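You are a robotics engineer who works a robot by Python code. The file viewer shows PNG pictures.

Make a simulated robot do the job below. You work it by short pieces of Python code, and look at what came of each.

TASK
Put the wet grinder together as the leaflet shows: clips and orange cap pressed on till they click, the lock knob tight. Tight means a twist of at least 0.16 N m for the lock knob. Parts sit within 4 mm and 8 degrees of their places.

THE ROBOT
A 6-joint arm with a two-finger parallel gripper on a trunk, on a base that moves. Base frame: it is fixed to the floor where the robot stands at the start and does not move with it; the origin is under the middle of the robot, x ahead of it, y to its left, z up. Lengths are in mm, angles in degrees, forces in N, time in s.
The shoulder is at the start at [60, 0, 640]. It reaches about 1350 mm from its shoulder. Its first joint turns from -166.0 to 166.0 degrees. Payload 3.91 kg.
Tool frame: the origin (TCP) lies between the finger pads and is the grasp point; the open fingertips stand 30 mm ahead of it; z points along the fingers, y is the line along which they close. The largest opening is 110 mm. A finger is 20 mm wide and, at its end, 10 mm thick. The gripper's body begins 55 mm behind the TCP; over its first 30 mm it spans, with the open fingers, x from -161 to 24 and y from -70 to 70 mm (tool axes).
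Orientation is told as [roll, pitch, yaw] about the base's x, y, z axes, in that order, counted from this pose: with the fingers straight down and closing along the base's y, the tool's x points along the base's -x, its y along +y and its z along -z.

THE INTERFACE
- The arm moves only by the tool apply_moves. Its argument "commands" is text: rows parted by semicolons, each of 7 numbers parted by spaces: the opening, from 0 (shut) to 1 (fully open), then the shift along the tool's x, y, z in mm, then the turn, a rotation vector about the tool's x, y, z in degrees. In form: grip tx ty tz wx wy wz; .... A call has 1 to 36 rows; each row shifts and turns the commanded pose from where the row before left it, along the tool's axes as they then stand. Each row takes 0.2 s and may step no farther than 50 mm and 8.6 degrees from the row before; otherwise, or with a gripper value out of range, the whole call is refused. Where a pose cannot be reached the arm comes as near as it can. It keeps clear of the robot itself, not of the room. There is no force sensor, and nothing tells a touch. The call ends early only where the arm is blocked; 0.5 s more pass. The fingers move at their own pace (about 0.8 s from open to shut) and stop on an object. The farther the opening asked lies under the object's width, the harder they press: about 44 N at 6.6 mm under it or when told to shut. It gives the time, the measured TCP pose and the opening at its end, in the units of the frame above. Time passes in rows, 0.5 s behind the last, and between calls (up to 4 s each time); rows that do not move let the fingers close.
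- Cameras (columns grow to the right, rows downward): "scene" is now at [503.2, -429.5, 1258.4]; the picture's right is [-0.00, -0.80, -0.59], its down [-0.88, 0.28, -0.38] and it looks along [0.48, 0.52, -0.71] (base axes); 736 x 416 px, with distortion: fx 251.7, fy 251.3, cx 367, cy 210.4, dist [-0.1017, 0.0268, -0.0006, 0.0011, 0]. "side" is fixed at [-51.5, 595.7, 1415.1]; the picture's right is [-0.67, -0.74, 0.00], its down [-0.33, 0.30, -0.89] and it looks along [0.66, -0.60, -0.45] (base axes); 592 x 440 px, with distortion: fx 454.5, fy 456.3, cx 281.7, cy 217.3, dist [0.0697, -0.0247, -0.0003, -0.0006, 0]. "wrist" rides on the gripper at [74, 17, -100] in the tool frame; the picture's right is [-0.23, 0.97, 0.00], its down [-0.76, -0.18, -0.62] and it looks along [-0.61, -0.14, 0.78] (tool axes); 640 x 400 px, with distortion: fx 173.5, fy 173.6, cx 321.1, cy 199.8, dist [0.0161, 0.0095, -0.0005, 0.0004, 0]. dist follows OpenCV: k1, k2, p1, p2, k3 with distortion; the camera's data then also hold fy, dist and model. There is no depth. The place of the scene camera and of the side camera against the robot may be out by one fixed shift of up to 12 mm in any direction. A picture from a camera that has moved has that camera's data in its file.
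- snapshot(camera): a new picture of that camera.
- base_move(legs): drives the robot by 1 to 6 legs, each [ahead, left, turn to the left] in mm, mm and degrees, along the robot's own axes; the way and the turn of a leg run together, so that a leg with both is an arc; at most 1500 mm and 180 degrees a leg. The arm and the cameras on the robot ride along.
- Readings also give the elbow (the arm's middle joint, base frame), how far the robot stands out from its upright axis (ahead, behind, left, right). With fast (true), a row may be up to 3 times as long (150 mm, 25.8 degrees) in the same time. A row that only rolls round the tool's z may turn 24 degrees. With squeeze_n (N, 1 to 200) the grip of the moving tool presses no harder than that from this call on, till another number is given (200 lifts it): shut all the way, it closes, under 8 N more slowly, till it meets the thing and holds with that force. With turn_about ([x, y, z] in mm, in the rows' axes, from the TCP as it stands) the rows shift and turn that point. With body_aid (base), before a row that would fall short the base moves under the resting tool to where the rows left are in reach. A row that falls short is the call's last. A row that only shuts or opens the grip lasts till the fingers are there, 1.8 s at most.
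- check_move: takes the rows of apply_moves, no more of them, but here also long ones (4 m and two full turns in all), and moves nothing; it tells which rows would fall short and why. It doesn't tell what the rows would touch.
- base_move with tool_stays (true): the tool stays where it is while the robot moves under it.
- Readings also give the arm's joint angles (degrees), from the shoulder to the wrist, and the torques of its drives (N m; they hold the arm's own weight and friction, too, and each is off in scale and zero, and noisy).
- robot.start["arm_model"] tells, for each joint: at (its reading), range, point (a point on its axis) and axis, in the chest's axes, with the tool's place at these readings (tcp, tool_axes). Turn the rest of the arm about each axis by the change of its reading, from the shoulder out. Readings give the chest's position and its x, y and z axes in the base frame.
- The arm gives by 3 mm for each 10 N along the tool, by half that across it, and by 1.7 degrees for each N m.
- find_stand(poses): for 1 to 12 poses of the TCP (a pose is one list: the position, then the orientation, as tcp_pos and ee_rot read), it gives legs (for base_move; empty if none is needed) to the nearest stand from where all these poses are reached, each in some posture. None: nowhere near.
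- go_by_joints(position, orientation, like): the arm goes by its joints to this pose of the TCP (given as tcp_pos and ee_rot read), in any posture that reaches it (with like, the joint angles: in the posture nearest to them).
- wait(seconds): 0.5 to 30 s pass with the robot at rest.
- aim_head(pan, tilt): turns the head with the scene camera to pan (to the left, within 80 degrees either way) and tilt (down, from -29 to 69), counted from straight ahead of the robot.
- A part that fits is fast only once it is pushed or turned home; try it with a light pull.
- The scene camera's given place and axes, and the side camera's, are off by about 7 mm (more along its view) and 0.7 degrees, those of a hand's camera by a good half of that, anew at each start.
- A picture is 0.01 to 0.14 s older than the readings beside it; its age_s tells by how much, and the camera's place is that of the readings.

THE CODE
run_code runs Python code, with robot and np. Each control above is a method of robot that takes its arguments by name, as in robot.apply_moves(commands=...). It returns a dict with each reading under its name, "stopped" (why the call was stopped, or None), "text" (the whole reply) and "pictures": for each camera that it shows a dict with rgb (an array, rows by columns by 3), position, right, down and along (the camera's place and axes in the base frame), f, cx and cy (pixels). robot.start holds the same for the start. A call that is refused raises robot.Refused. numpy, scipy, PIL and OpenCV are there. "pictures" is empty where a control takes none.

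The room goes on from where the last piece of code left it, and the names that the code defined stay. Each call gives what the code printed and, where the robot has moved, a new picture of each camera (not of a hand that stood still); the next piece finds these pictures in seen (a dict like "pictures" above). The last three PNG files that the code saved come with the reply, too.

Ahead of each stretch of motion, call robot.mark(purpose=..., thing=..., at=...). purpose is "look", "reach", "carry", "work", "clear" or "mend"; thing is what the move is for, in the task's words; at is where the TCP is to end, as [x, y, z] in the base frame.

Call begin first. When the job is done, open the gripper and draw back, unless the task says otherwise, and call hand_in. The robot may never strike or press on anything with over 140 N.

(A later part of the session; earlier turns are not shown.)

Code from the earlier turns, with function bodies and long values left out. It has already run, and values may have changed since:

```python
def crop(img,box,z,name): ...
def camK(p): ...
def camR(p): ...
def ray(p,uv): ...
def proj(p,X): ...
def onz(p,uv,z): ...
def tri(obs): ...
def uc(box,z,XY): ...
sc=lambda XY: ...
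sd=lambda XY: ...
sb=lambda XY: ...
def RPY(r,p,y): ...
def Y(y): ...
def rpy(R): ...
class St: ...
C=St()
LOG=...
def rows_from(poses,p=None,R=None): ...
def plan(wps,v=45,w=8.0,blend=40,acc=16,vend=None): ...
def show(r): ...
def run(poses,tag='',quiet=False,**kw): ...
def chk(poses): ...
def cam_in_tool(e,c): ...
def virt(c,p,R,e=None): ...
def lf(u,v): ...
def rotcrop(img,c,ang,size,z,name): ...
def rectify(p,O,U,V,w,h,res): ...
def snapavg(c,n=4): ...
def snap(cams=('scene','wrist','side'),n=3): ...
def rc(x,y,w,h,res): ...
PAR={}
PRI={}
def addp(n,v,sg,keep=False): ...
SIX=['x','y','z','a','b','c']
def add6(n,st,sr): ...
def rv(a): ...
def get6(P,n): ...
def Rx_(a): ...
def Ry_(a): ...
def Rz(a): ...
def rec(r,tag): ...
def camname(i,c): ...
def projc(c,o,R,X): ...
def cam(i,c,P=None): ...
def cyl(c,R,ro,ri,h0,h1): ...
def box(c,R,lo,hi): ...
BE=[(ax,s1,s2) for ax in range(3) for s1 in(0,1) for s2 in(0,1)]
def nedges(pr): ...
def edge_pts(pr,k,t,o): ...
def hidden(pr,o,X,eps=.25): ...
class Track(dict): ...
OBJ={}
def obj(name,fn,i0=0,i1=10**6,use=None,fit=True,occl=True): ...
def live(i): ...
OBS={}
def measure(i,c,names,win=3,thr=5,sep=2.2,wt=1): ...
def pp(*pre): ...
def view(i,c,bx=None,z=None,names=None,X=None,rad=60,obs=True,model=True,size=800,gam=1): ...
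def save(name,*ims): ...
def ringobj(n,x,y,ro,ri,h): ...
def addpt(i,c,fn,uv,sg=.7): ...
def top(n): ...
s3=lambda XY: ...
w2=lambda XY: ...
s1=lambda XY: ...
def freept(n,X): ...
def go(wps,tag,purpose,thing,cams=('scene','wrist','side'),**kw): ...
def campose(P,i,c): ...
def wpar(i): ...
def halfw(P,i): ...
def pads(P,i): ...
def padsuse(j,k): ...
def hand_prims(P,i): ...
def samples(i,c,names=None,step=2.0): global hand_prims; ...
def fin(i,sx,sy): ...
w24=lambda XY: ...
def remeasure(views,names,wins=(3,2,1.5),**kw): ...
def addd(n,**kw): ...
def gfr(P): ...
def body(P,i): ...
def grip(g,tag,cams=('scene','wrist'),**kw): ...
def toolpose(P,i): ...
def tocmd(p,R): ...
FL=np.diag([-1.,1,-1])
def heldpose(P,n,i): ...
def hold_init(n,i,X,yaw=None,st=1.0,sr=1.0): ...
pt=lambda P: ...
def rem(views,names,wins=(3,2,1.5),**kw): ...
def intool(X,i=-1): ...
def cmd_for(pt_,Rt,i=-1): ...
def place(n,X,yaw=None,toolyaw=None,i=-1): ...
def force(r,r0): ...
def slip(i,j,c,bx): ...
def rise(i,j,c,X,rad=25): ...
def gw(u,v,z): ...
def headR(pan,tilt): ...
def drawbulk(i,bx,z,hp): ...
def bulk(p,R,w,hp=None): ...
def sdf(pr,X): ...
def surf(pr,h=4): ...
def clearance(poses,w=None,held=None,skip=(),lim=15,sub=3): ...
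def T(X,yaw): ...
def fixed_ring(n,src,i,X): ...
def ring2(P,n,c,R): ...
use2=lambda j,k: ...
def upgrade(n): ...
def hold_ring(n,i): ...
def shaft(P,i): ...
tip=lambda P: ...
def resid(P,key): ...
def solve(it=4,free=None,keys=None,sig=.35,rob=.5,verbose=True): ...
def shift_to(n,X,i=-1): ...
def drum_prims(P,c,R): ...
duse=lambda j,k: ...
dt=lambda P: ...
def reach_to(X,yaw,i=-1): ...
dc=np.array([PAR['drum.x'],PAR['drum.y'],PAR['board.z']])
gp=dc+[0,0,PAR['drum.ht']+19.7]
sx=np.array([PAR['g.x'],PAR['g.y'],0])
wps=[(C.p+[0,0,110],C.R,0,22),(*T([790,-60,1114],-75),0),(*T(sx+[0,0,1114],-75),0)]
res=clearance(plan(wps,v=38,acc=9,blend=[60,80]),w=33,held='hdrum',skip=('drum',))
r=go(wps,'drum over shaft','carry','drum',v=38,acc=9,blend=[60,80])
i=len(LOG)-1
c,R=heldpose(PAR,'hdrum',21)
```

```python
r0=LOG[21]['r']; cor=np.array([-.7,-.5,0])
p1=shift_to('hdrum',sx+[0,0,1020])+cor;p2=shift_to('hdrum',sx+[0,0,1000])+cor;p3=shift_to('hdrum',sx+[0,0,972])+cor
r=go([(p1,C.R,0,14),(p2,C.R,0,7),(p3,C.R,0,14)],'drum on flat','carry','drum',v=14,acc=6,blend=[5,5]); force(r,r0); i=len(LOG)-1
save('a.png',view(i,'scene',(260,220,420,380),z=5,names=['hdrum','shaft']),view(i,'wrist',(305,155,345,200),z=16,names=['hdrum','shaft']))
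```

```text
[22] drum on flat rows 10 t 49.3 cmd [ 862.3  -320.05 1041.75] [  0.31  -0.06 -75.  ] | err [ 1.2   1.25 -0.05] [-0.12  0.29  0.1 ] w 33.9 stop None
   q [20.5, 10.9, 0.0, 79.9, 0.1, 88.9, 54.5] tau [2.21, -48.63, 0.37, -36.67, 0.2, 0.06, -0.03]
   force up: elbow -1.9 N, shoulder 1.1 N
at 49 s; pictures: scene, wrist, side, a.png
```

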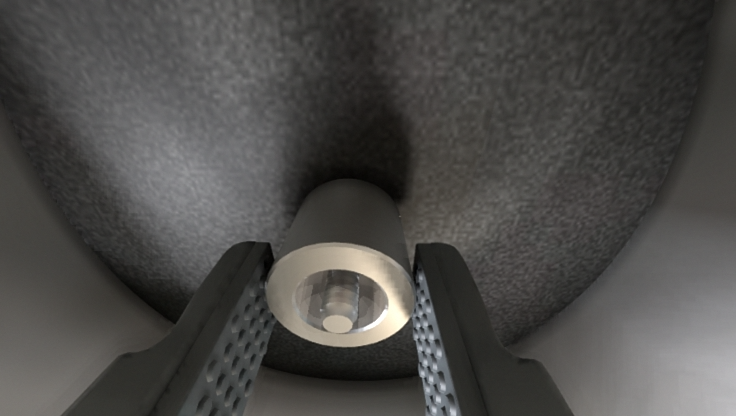

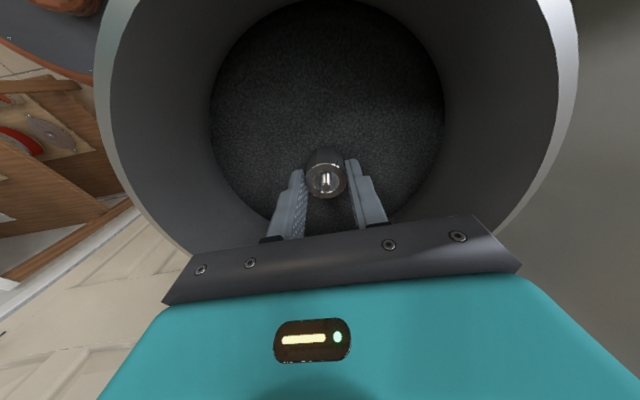

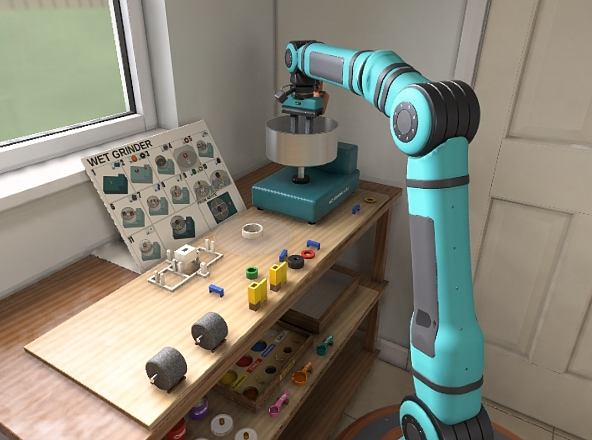

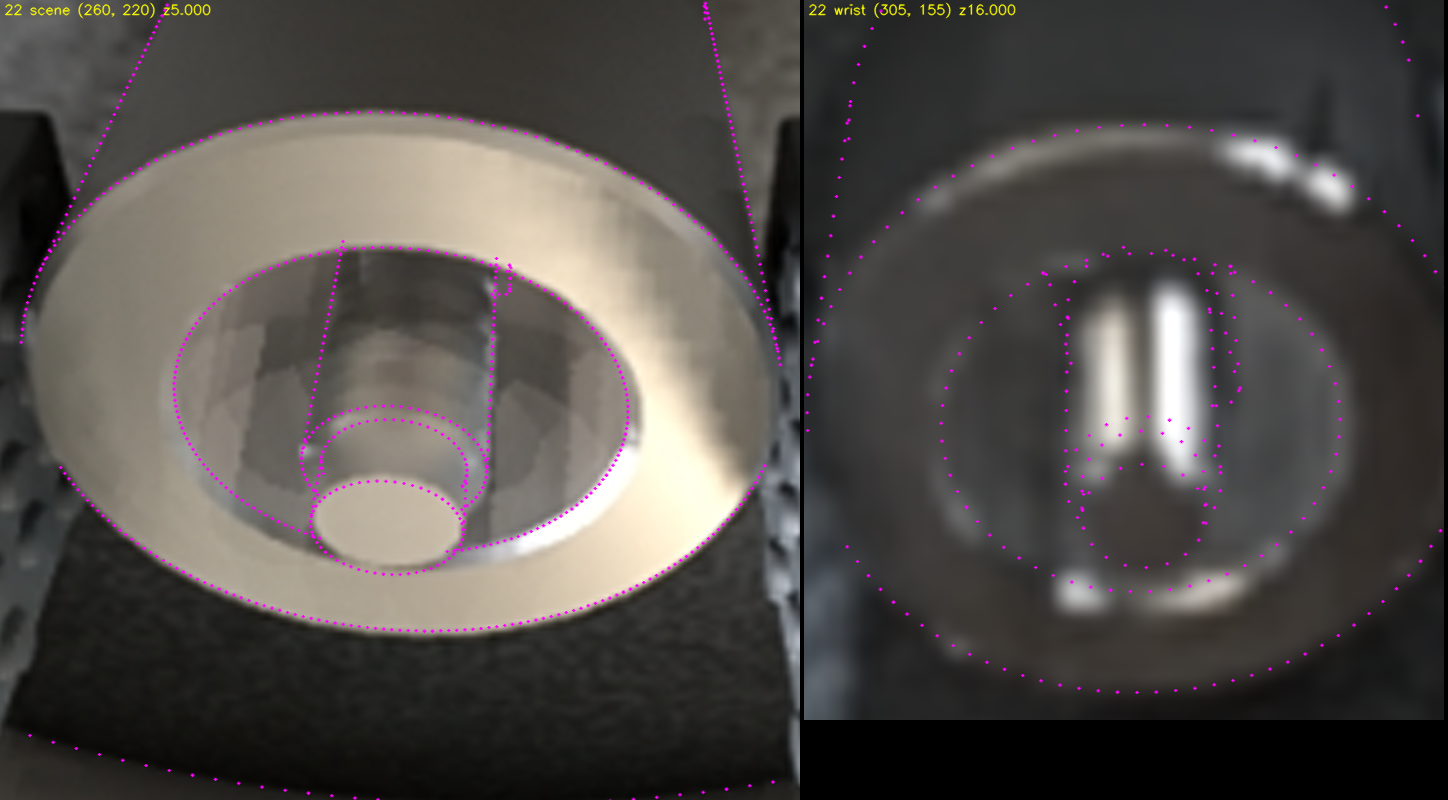

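```python
addpt(22,'scene',tip,uc((260,220),5,(388,521)),.25)
rem([(22,'scene'),(22,'wrist')],['hdrum','pads','shaft'],wins=(2,1.2),thr=4,sep=1.5); pp('e22','hdrum')
c,R=heldpose(PAR,'hdrum',22); print(c-sx,intool(tip(PAR)))
zt=PAR['s.z3']-55+2.5; tp,_=toolpose(PAR,22); zb=c[2]-(tp[2]-zt); print('drum bottom at end',zb,'seat',PAR['fring.z']+PAR['ring.h'])
p1=shift_to('hdrum',sx+[0,0,962]);p2=shift_to('hdrum',sx+[0,0,950]);p3=shift_to('hdrum',sx+[0,0,zb])
r=go([(p1,C.R,0,8),(p2,C.R,0,7),(p3,C.R,0,16)],'drum down','carry','drum',v=16,acc=6,blend=[3,3]); force(r,r0); i=len(LOG)-1
save('a.png',view(i,'scene',(260,200,420,416),z=4,names=['hdrum','shaft']),view(i,'side',(255,110,355,200),z=9,names=['hdrum','fring']))
```

```text
n 11545 median |r| 0.19 step 0.04
e22 x=0.06(0.25) y=0.02(0.30) z=0.15(0.29) a=-0.06(0.10) b=0.03(0.09) c=0.07(0.10) w=-0.02(0.07)
hdrum x=-0.53(0.07) y=0.04(0.03) z=67.84(0.41) a=0.01(0.03) b=0.17(0.06) c=0.00(-1.00)
[ -0.15   1.04 973.55] [-1.57 -0.08 13.24]
drum bottom at end 907.8046990868852 seat 902.5378117519627
[23] drum down rows 8 t 51.3 cmd [ 862.77 -321.06  976.01] [  0.31  -0.06 -75.  ] | err [1.23 2.16 1.09] [-0.1  0.2  0.1] w 33.9 stop None
   q [20.6, 10.9, 0.0, 86.7, 0.1, 82.0, 54.4] tau [1.5, -49.09, -0.2, -36.75, 0.31, 0.01, 0.09]
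   force up: elbow -2.1 N, shoulder 0.4 N
at 51 s; pictures: scene, wrist, side, a.png
```

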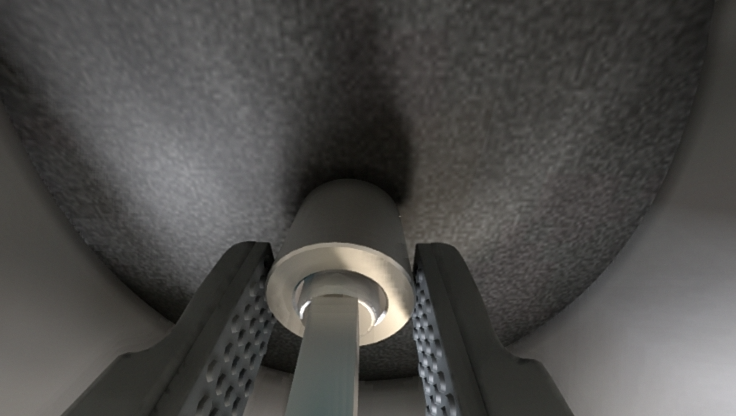

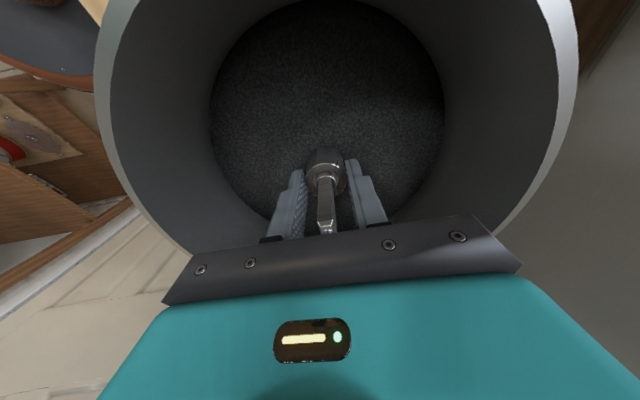

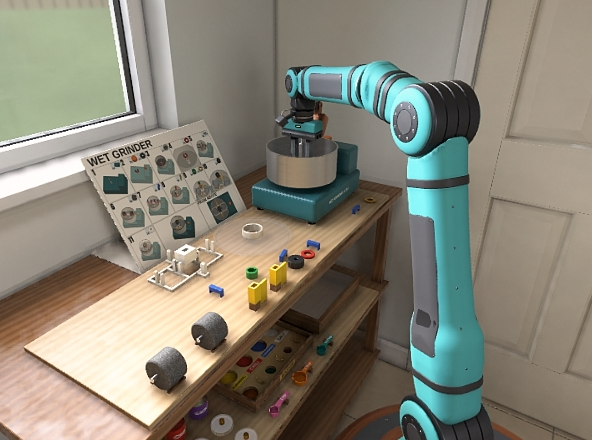

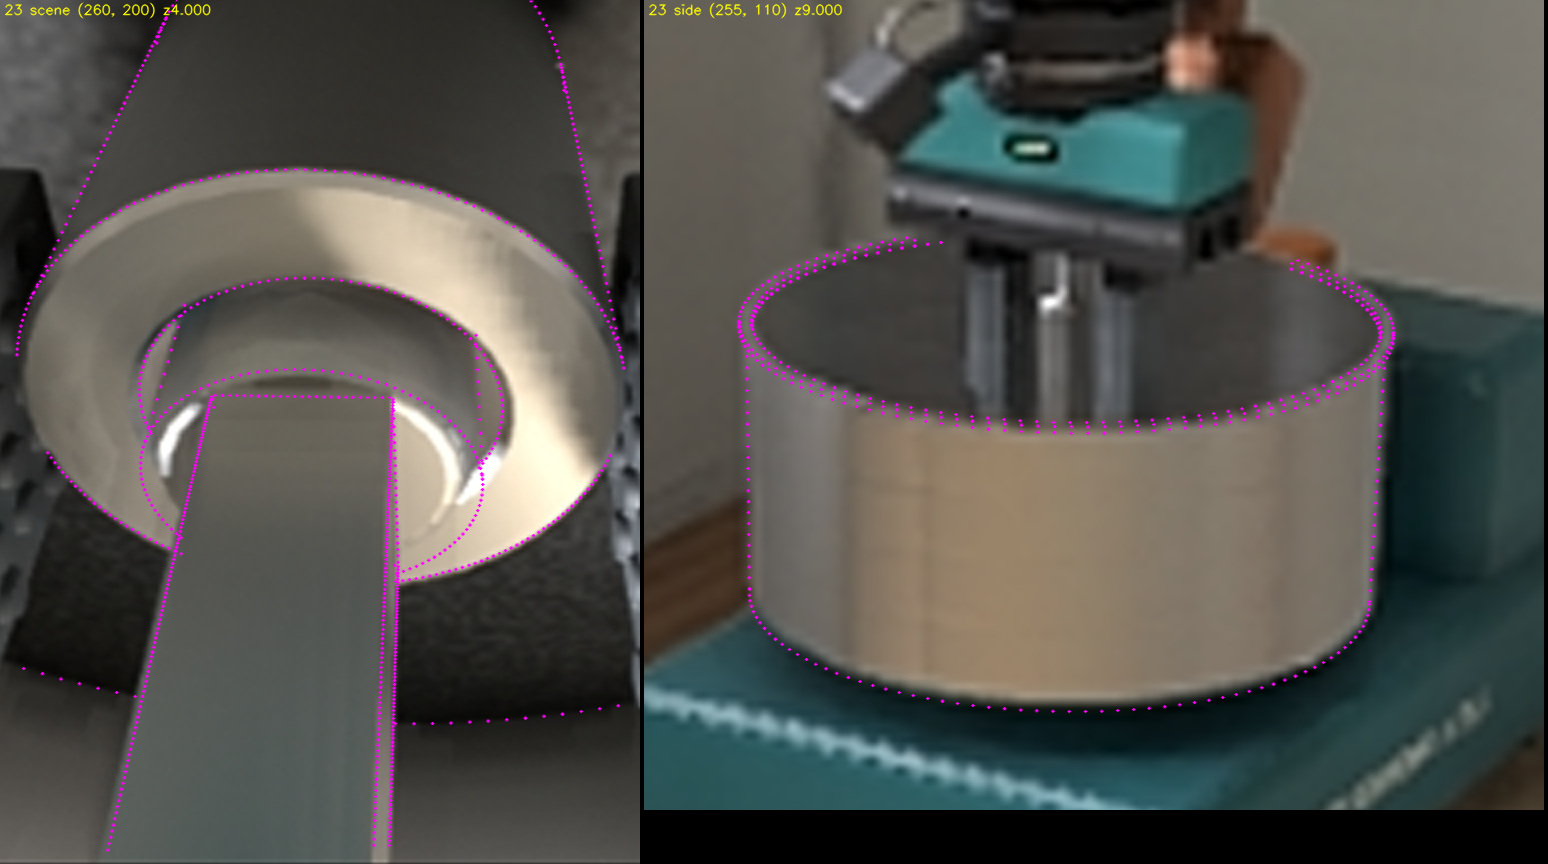

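```python
robot.mark(purpose='clear',thing='drum',at=C.p.tolist())
r=grip(48/110,'drum released',cams=('scene','wrist','side')); i=len(LOG)-1
OBJ['hdrum']['i1']=i-1; addd('fdrum',x=(sx[0],1),y=(sx[1],1),z=(902.5,2),a=(0,.5),b=(0,.5))
obj('fdrum',lambda P,k:drum_prims(P,[P['fdrum.x'],P['fdrum.y'],P['fdrum.z']],rv([P['fdrum.a'],P['fdrum.b'],0])),i0=i,use=duse)
rem([(i,'scene'),(i,'wrist')],['fdrum','pads','shaft'],wins=(4,2,1.2),thr=4,sep=1.5); pp('e24','fdrum','fring','s','drum')
save('a.png',view(i,'scene',(260,160,420,416),z=4,names=['fdrum','shaft']),view(i,'side',(255,110,355,200),z=9,names=['fdrum','fring']))
```

```text
[24] drum released rows 1 t 52.0 cmd [ 862.77 -321.06  976.01] [  0.31  -0.06 -75.  ] | err [0.73 3.06 1.19] [-0.1  0.2  0.1] w 47.8 stop None
   q [20.5, 11.0, 0.0, 86.7, 0.1, 82.1, 54.4] tau [1.96, -36.02, 0.72, -24.92, 0.22, 0.12, 0.13]
n 12823 median |r| 0.19 step 0.08
e24 x=-0.33(0.22) y=0.31(0.24) z=0.11(0.24) a=-0.02(0.09) b=-0.01(0.07) c=0.05(0.09) w=0.02(0.07)
fdrum x=863.44(0.24) y=-321.97(0.27) z=903.16(0.46) a=-0.00(0.11) b=0.02(0.08)
fring x=863.67(0.24) y=-320.91(0.25) z=891.46(0.32)
s r=8.92(0.02) z1=960.89(0.28) a=7.00(0.02) b=4.41(0.02) z2=1007.76(0.32) rt=3.92(0.02) z3=1028.13(0.33) rtt=3.03(0.03)
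drum x=683.70(0.37) y=322.94(0.37) R=104.45(0.40) H=94.32(0.38) ro=16.99(0.03) ri=10.18(0.02) ht=48.42(0.36) hf=17.12(0.36) t=1.69(0.41) Rr=106.83(0.15)
at 52 s; pictures: scene, wrist, side, a.png
```

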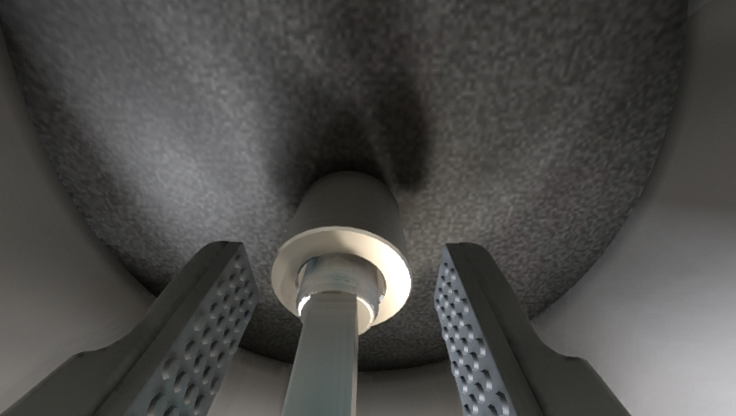

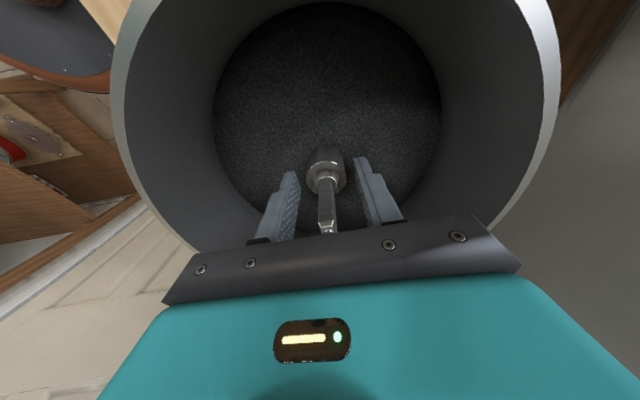

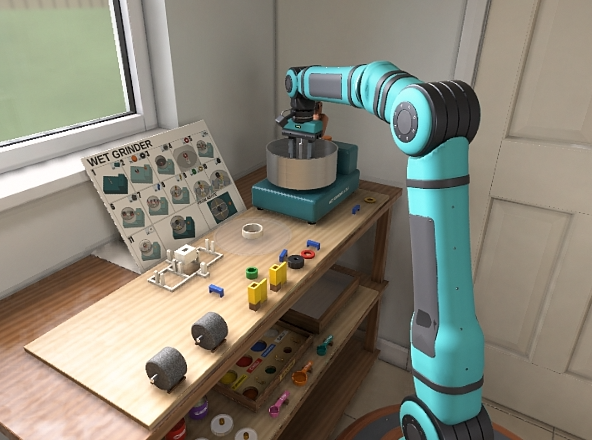

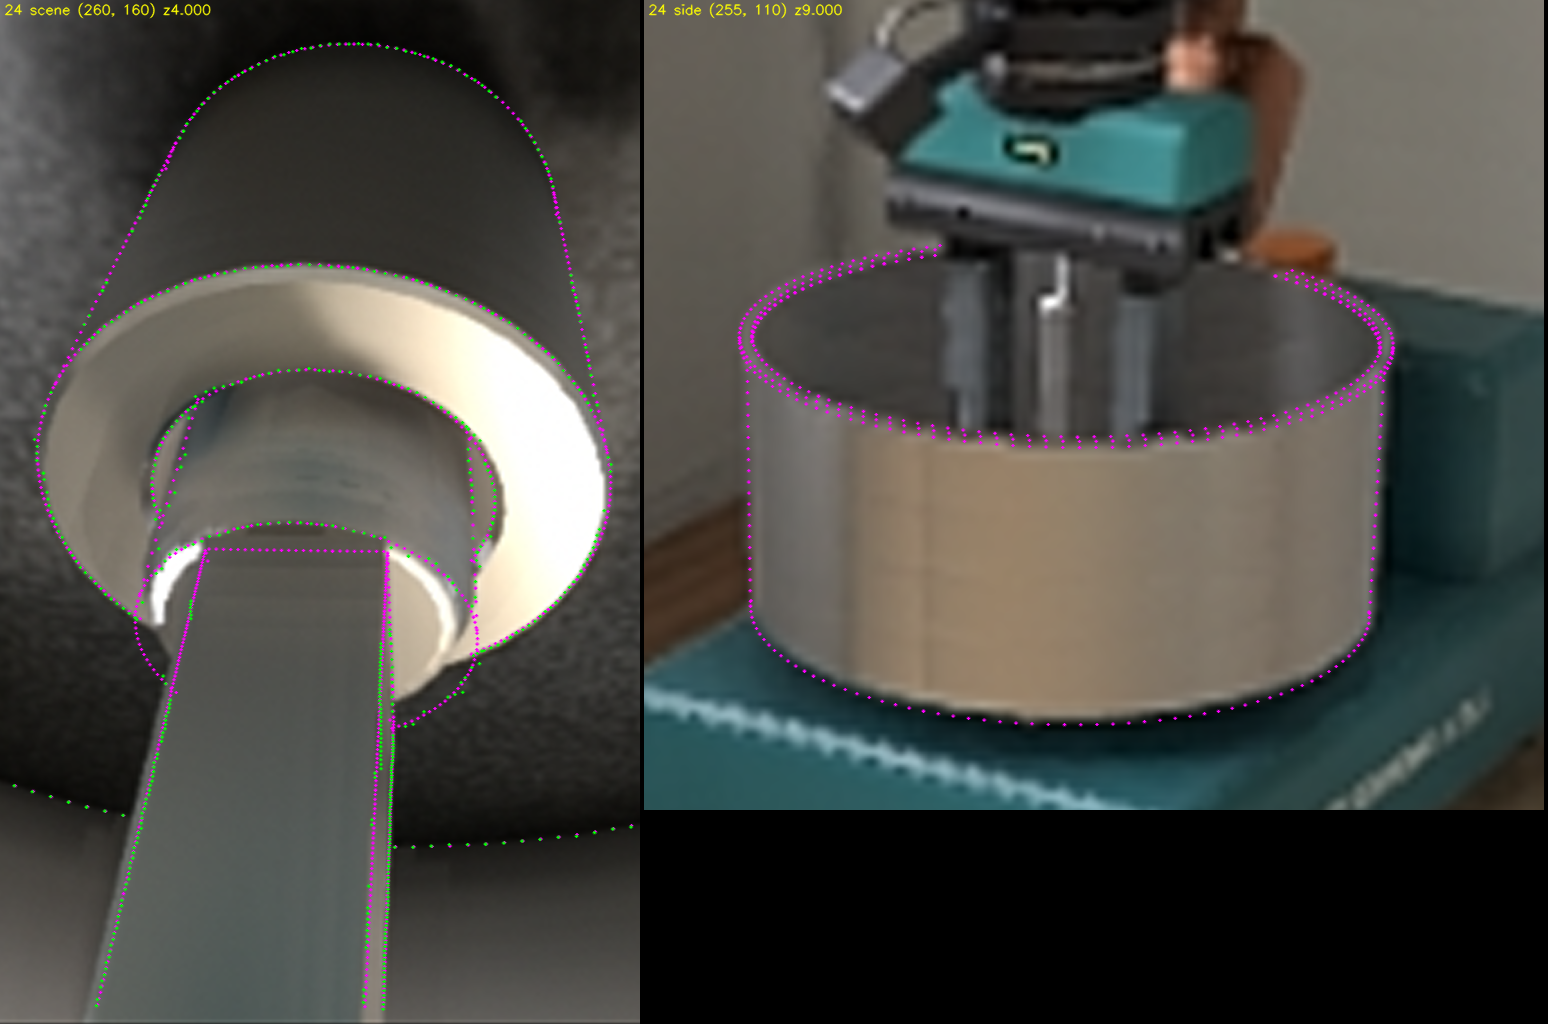

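```python
for k in [k for k in OBS if k[2]=='shaft' and k[0] in(22,24)]: OBS.pop(k)
addp('s.b',4.7,.3); addp('g.ztop',891.4,0)
addd('clip',L=(18.5,2),w=(5,1),h=(16,2),t=(7,2),tl=(3,1))
def clip_prims(P,c,R):
    L,w,h,t,tl=[P['clip.'+k] for k in('L','w','h','t','tl')]
    return [box(c,R,[-L,-w,h-t],[L,w,h]),box(c,R,[L-tl,-w,0],[L,w,h-t+.3]),box(c,R,[-L,-w,0],[-L+tl,w,h-t+.3])]
def cuse(j,k):
    ax,s1,s2=BE[k]
    if j==0: return not(ax==1 and s1==0)
    return not((ax==0 and s2==1) or (ax==1 and s1==1))
def clipobj(n,a,b):
    c=(a+b)/2; addd(n,x=(c[0],4),y=(c[1],4),yaw=(np.degrees(np.arctan2(*(b-a)[1::-1])),8))
    obj(n,lambda P,i:clip_prims(P,[P[n+'.x'],P[n+'.y'],P['board.z']],Rz(P[n+'.yaw'])),use=cuse); print(n,c,PAR[n+'.yaw'],np.linalg.norm(b-a))
q3=cam(3,'scene');q4=cam(4,'scene')
clipobj('cB',onz(q3,s3((1068,470)),827),onz(q3,s3((1036,392)),827))
clipobj('cC',onz(q3,s3((789,515)),827),onz(q3,s3((856,446)),827))
clipobj('cA',onz(q4,s3((761,213)),827),onz(q4,s3((753,4)),827))
q14=cam(14,'scene'); clipobj('cD',onz(q14,(612,287),827),onz(q14,(631,279),827))
def vs(n,views,rad=35,size=400,**kw):
    X=np.mean([pr[1] for pr in OBJ[n]['fn'](PAR,views[0][0]%len(LOG))],0)+[0,0,kw.pop('dz',8)]
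    return [view(i,c,X=X,rad=rad,size=size,names=[n],**kw) for i,c in views]
save('a.png',*vs('cB',[(3,'scene'),(2,'wrist'),(4,'scene'),(17,'scene')]))
save('b.png',*vs('cC',[(3,'scene'),(2,'wrist'),(15,'scene'),(17,'wrist')]))
save('c.png',*vs('cA',[(4,'scene'),(4,'wrist')]),*vs('cD',[(14,'scene'),(24,'side')]))
```

```text
cB [ 649.84 -158.21  827.  ] 14.284871608575292 36.68382771509776
cC [662.7  -64.53 827.  ] -61.98819505321643 33.64753243018643
cA [ 713.28 -408.62  827.  ] -74.33397304539571 34.59626889361932
cD [649.35 141.06 827.  ] -178.47213385520604 30.71403625814921
at 52 s; pictures: a.png, b.png, c.png
```

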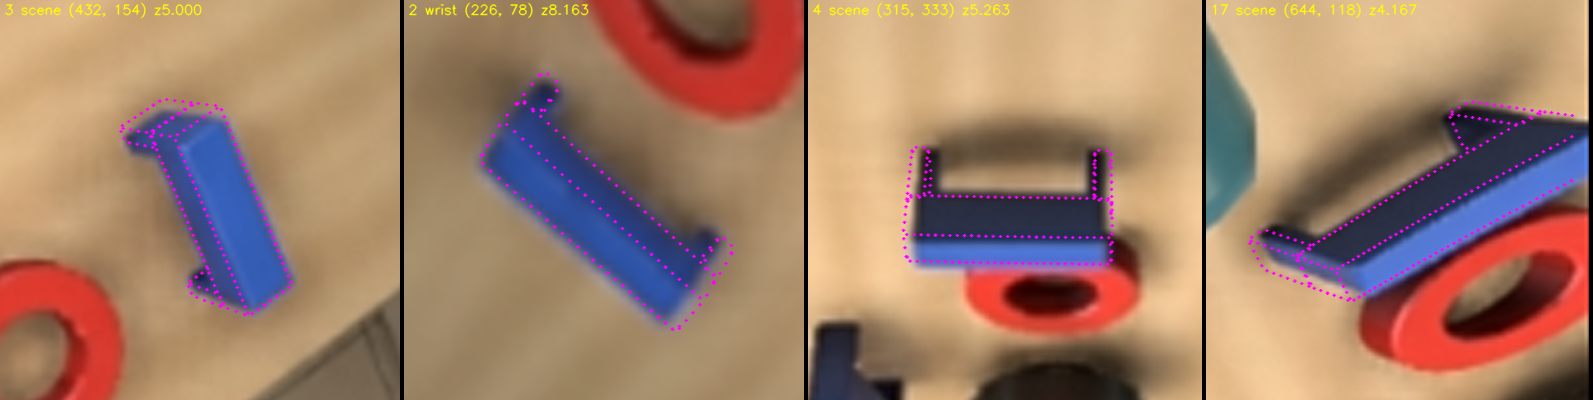

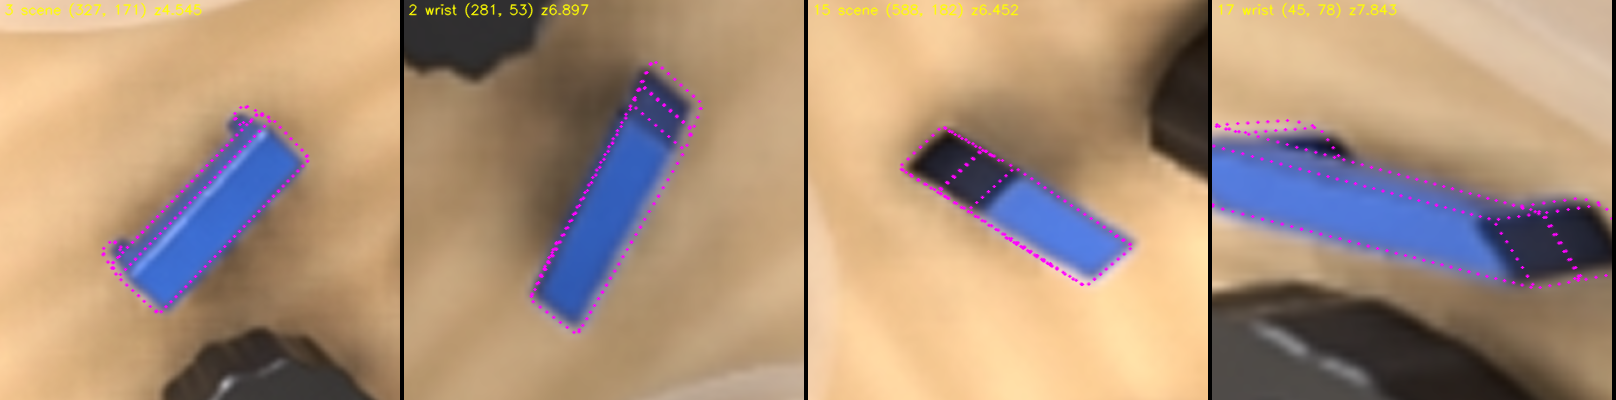

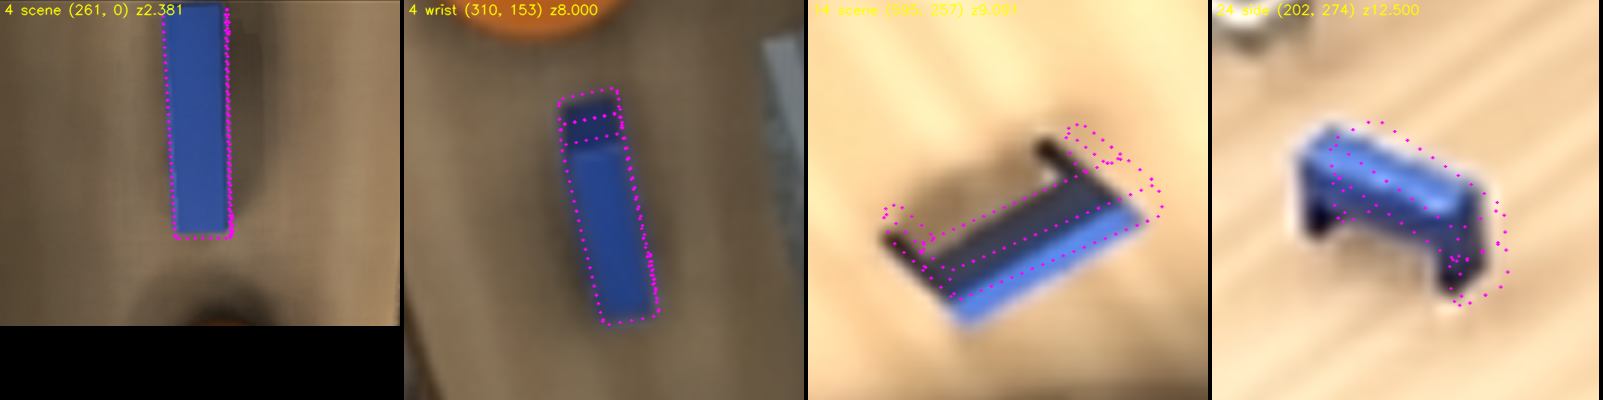

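```python
import time
def loc(views,names,free,wins=(3,2,1.2),**kw):
    """fit only the parameters with these prefixes"""
    for win in wins:
        for i,c in views: measure(i,c,names,win,wt=(.3 if i in(0,1) or c=='side' else 1),**kw)
        solve(2,free=lambda n:n.split('.')[0] in free,verbose=win==wins[-1])
PAR['clip.L']=17.2;PAR['clip.w']=4.5;PAR['cD.x']+=1;PAR['cD.y']+=4;PAR['cD.yaw']=-172
CL=['cA','cB','cC','cD']
loc([(3,'scene'),(2,'wrist'),(4,'scene'),(4,'wrist'),(14,'scene'),(15,'scene'),(17,'scene'),(14,'wrist'),(15,'wrist'),(17,'wrist'),(24,'side')],CL,CL+['clip'],sep=1.2); pp('clip',*CL,'red')
BZ=PAR['board.z']; gp=np.array([PAR['red.x'],PAR['red.y'],BZ+31.1]); g=48/110
wps=[(C.p+[0,0,100],C.R,g),(*T([660,-145,1020],-75),g),(*T(gp+[0,0,70],-75),g),(*T(gp,-75),g,18)]
res=clearance(plan(wps,blend=[35,70,35])); assert all(v[0]>4 for k,v in res.items() if k[1]!='board')
r=go(wps,'at red','reach','red washer',blend=[35,70,35],cams=('scene','wrist')); i=len(LOG)-1
loc([(i,'scene'),(i,'wrist')],['red','pads','cB','cC','cD','green'],['e%d'%i,'red'],sep=1.2); pp('e%d'%i,'red'); print(intool([PAR['red.x'],PAR['red.y'],BZ]))
save('a.png',view(i,'scene',(200,0,520,416),z=2.4),view(i,'wrist',(260,0,420,220),z=4.5))
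```

```text
n 1199 median |r| 0.15 step 0.03
clip L=17.19(0.03) w=4.74(0.02) h=17.08(0.04) t=9.19(0.07) tl=3.33(0.08)
cA x=713.39(0.04) y=-408.30(0.06) yaw=-74.58(0.20)
cB x=649.19(0.04) y=-158.23(0.04) yaw=15.20(0.19)
cC x=662.39(0.05) y=-64.64(0.05) yaw=-60.47(0.21)
cD x=652.19(0.13) y=144.63(0.16) yaw=-164.55(0.86)
red x=632.26(0.32) y=-120.76(0.31) ro=17.63(0.09) ri=9.81(0.12) h=6.01(0.09) do=0.19(0.10) di=-0.20(0.13)
clearance (17 rows): finger-board 1.4@16; palm-shaft 5.5@0; finger-red 6.2@16; finger-fdrum 7.0@0; finger-shaft 13.3@3
[25] at red rows 17 t 56.6 cmd [ 632.52 -120.75  842.09] [  0.26  -0.05 -75.  ] | err [1.78 1.55 1.91] [-0.11  0.24  0.1 ] w 47.8 stop None
   q [6.4, -12.3, 0.0, 126.1, 0.0, 66.1, 68.6] tau [1.75, -11.28, 0.04, -23.97, 0.36, 0.24, 0.01]
n 1672 median |r| 0.22 step 0.02
e25 x=0.78(0.04) y=0.33(0.02) z=0.45(0.04) a=-0.15(0.04) b=-0.07(0.07) c=-0.02(0.03) w=0.06(0.02)
red x=632.21(0.04) y=-120.70(0.03) ro=17.72(0.04) ri=9.84(0.05) h=5.94(0.04) do=0.08(0.05) di=-0.16(0.06)
[ 0.05 -0.89 31.55]
at 57 s; pictures: scene, wrist, side, a.png
```

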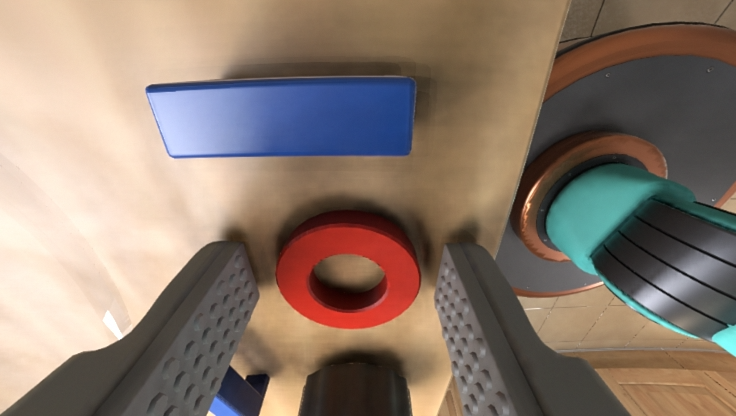

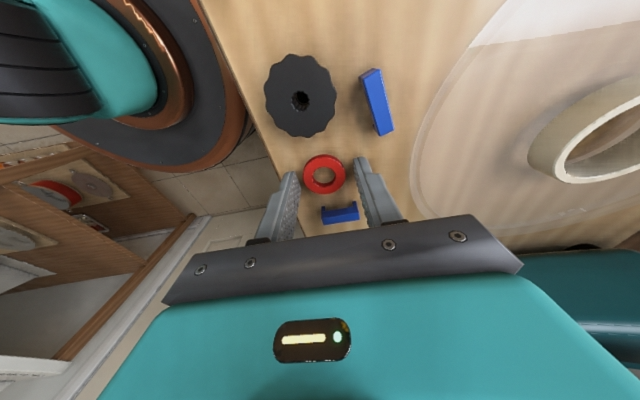

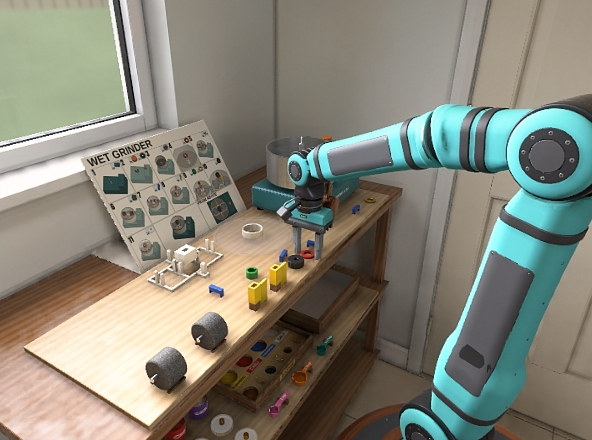

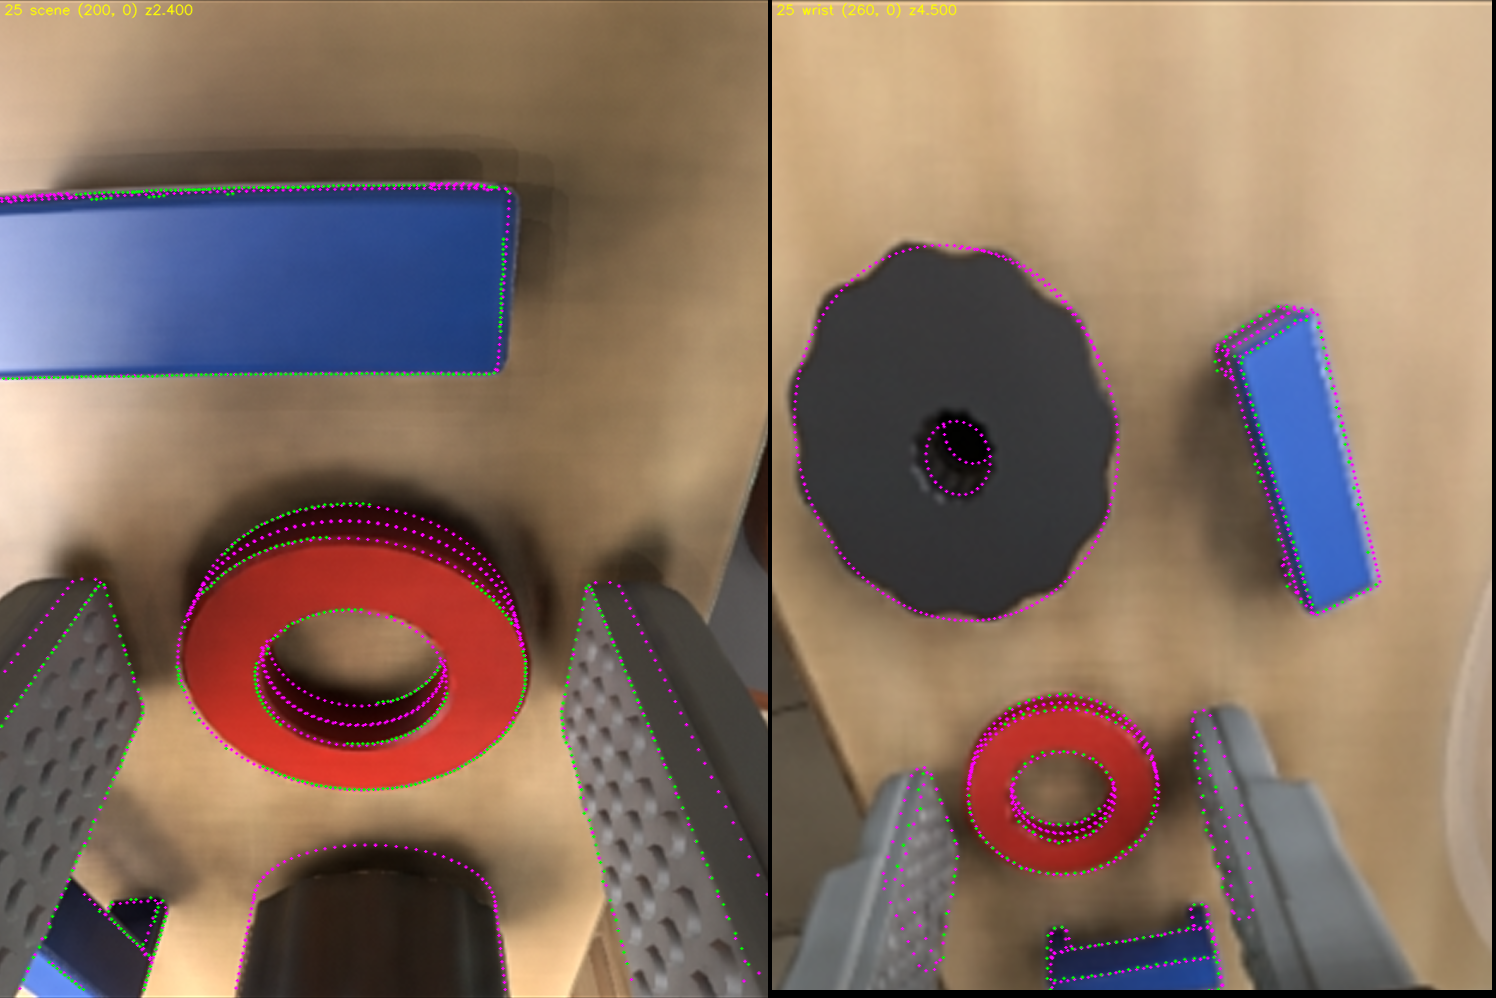

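```python
r=grip(0,'red gripped',squeeze_n=25,cams=('scene','wrist')); i=len(LOG)-1; assert 33<r['gripper_width']<38
for k in SIX: PAR['e%d.%s'%(i,k)]=PAR['e%d.%s'%(i-1,k)]
hold_ring('red',i); loc([(i,'scene'),(i,'wrist')],['hred','pads','cB','cC'],['e%d'%i,'hred'],wins=(2,1.2),sep=1.2); pp('hred')
sx=np.array([PAR['g.x'],PAR['g.y'],0]); DD=np.array([.2,0,0])
def place0(n,X,yaw=None,toolyaw=None,d=DD):
    P=PAR; t=np.array([P[n+'.x'],P[n+'.y'],P[n+'.z']]); M=rv([P[n+'.a'],P[n+'.b'],0])@FL@Rz(P[n+'.c'])
    Rt=Rz(yaw)@M.T if yaw is not None else Y(toolyaw)
    return tocmd(np.array(X)-Rt@t-d,Rt)
wps=[(*T(gp+[0,0,130],-75),0),(*T([760,-230,1085],-75),0),(*place0('hred',sx+[0,0,1055],toolyaw=-75),0),(*place0('hred',sx+[0,0,1013],toolyaw=-75),0,14)]
bl=[70,50,18]
res=clearance(plan(wps,blend=bl),w=36,held='hred'); assert all(v[0]>3 for k,v in res.items() if k[1]!='board')
r=go(wps,'red at tip','carry','red washer',blend=bl); i=len(LOG)-1
def fit_tip(h,extra=('fdrum',),wins=(4,2,1.2)):
    i=len(LOG)-1; loc([(i,'scene'),(i,'wrist')],[h,'pads','shaft',*extra],['e%d'%i,h],wins=wins,sep=1.2,thr=4); pp('e%d'%i,h)
    c,R=heldpose(PAR,h,i); print('held - shaft',c-sx,'tilt',R[:2,2]*57.3)
    save('a.png',view(i,'scene',(240,120,440,380),z=3.6,names=[h,'shaft',*extra]),view(i,'wrist',(295,120,355,205),z=11,names=[h,'shaft',*extra]))
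fit_tip('hred')
```

```text
[26] red gripped rows 1 t 58.3 cmd [ 632.52 -120.75  842.09] [  0.26  -0.05 -75.  ] | err [0.38 0.75 0.91] [-0.04  0.36  0.1 ] w 33.3 stop None
   q [6.5, -12.2, 0.0, 126.1, 0.1, 66.1, 68.5] tau [1.12, -11.21, 0.9, -24.22, 0.27, 0.27, 0.27]
n 713 median |r| 0.31 step 0.07
hred x=0.19(0.07) y=-0.09(0.05) z=31.77(0.09) a=0.66(0.59) b=-1.09(0.44) c=0.00(-1.00)
clearance (15 rows): held-board 2.5@0; finger-board 4.7@0; held-shaft 5.2@14; finger-shaft 14.0@13
[27] red at tip rows 15 t 61.8 cmd [ 862.67 -321.7  1045.27] [  0.26  -0.05 -75.  ] | err [0.83 1.6  1.33] [-0.04  0.36  0.1 ] w 33.3 stop None
   q [20.6, 11.3, 0.0, 79.1, 0.1, 89.5, 54.3] tau [-0.06, -37.12, 0.87, -25.12, 0.23, 0.25, 0.01]
n 1492 median |r| 0.21 step 0.07
e27 x=-0.11(0.03) y=-0.59(0.05) z=0.17(0.02) a=0.10(0.03) b=0.02(0.02) c=0.11(0.09) w=0.11(0.02)
hred x=0.26(0.05) y=-0.12(0.04) z=31.68(0.06) a=0.99(0.44) b=-1.50(0.36) c=0.00(-1.00)
held - shaft [  -0.36   -0.48 1013.27] tilt [0.58 1.61]
at 62 s; pictures: scene, wrist, side, a.png
```

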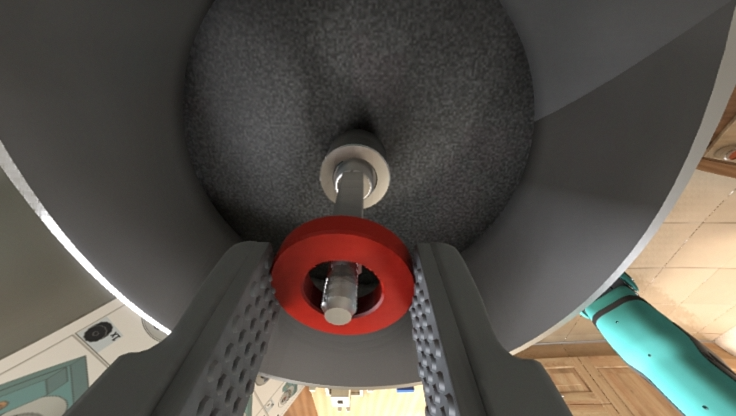

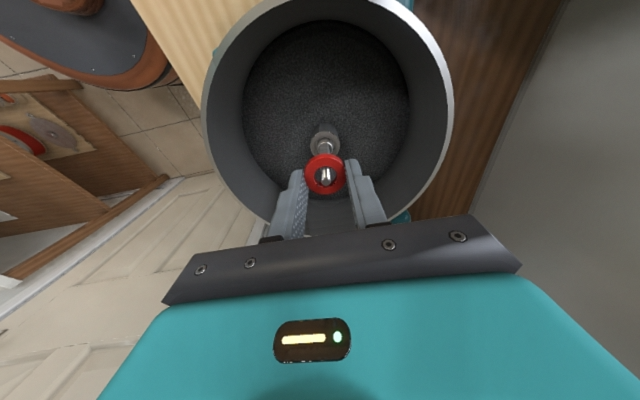

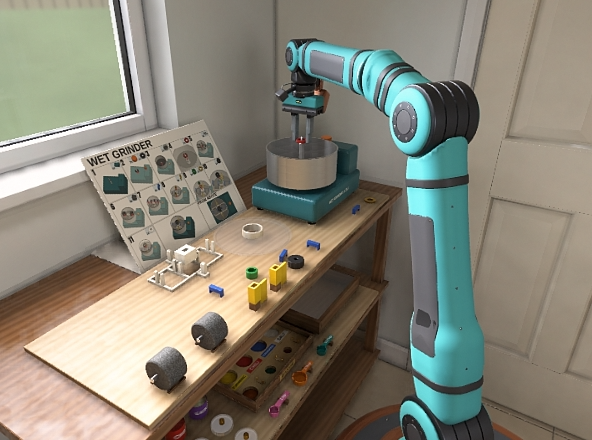

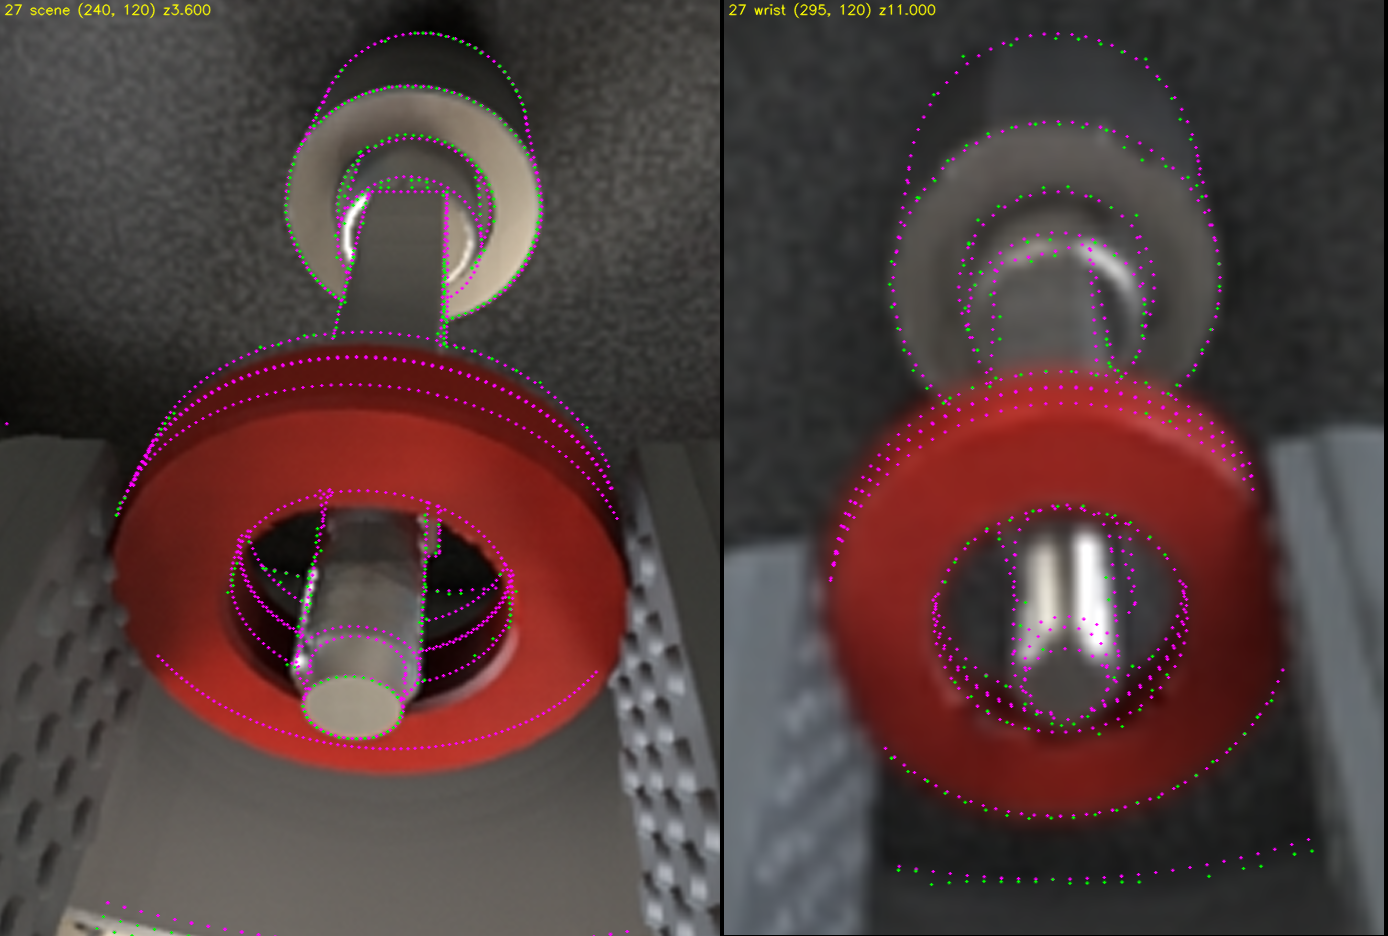

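```python
for k in [k for k in OBS if k[2]=='hred']: OBS.pop(k)
PAR['hred.z']=30.2;PAR['hred.x']=.6;PAR['hred.a']=0;PAR['hred.b']=0;PRI['hred.z']=(30.5,2);PRI['hred.b']=(0,3)
fit_tip('hred',wins=(5,3,2,1.2)); save('b.png',view(26,'scene',(240,180,440,350),z=4,names=['hred','pads']))
```

```text
n 1597 median |r| 0.22 step 0.02
e27 x=-0.13(0.03) y=-0.60(0.05) z=0.17(0.02) a=0.10(0.03) b=0.01(0.02) c=0.10(0.09) w=0.11(0.02)
hred x=0.94(0.06) y=-0.05(0.04) z=30.54(0.06) a=1.27(0.25) b=0.95(0.19) c=0.00(-1.00)
held - shaft [  -0.49    0.2  1014.41] tilt [ 1.49 -0.68]
at 62 s; pictures: a.png, b.png
```

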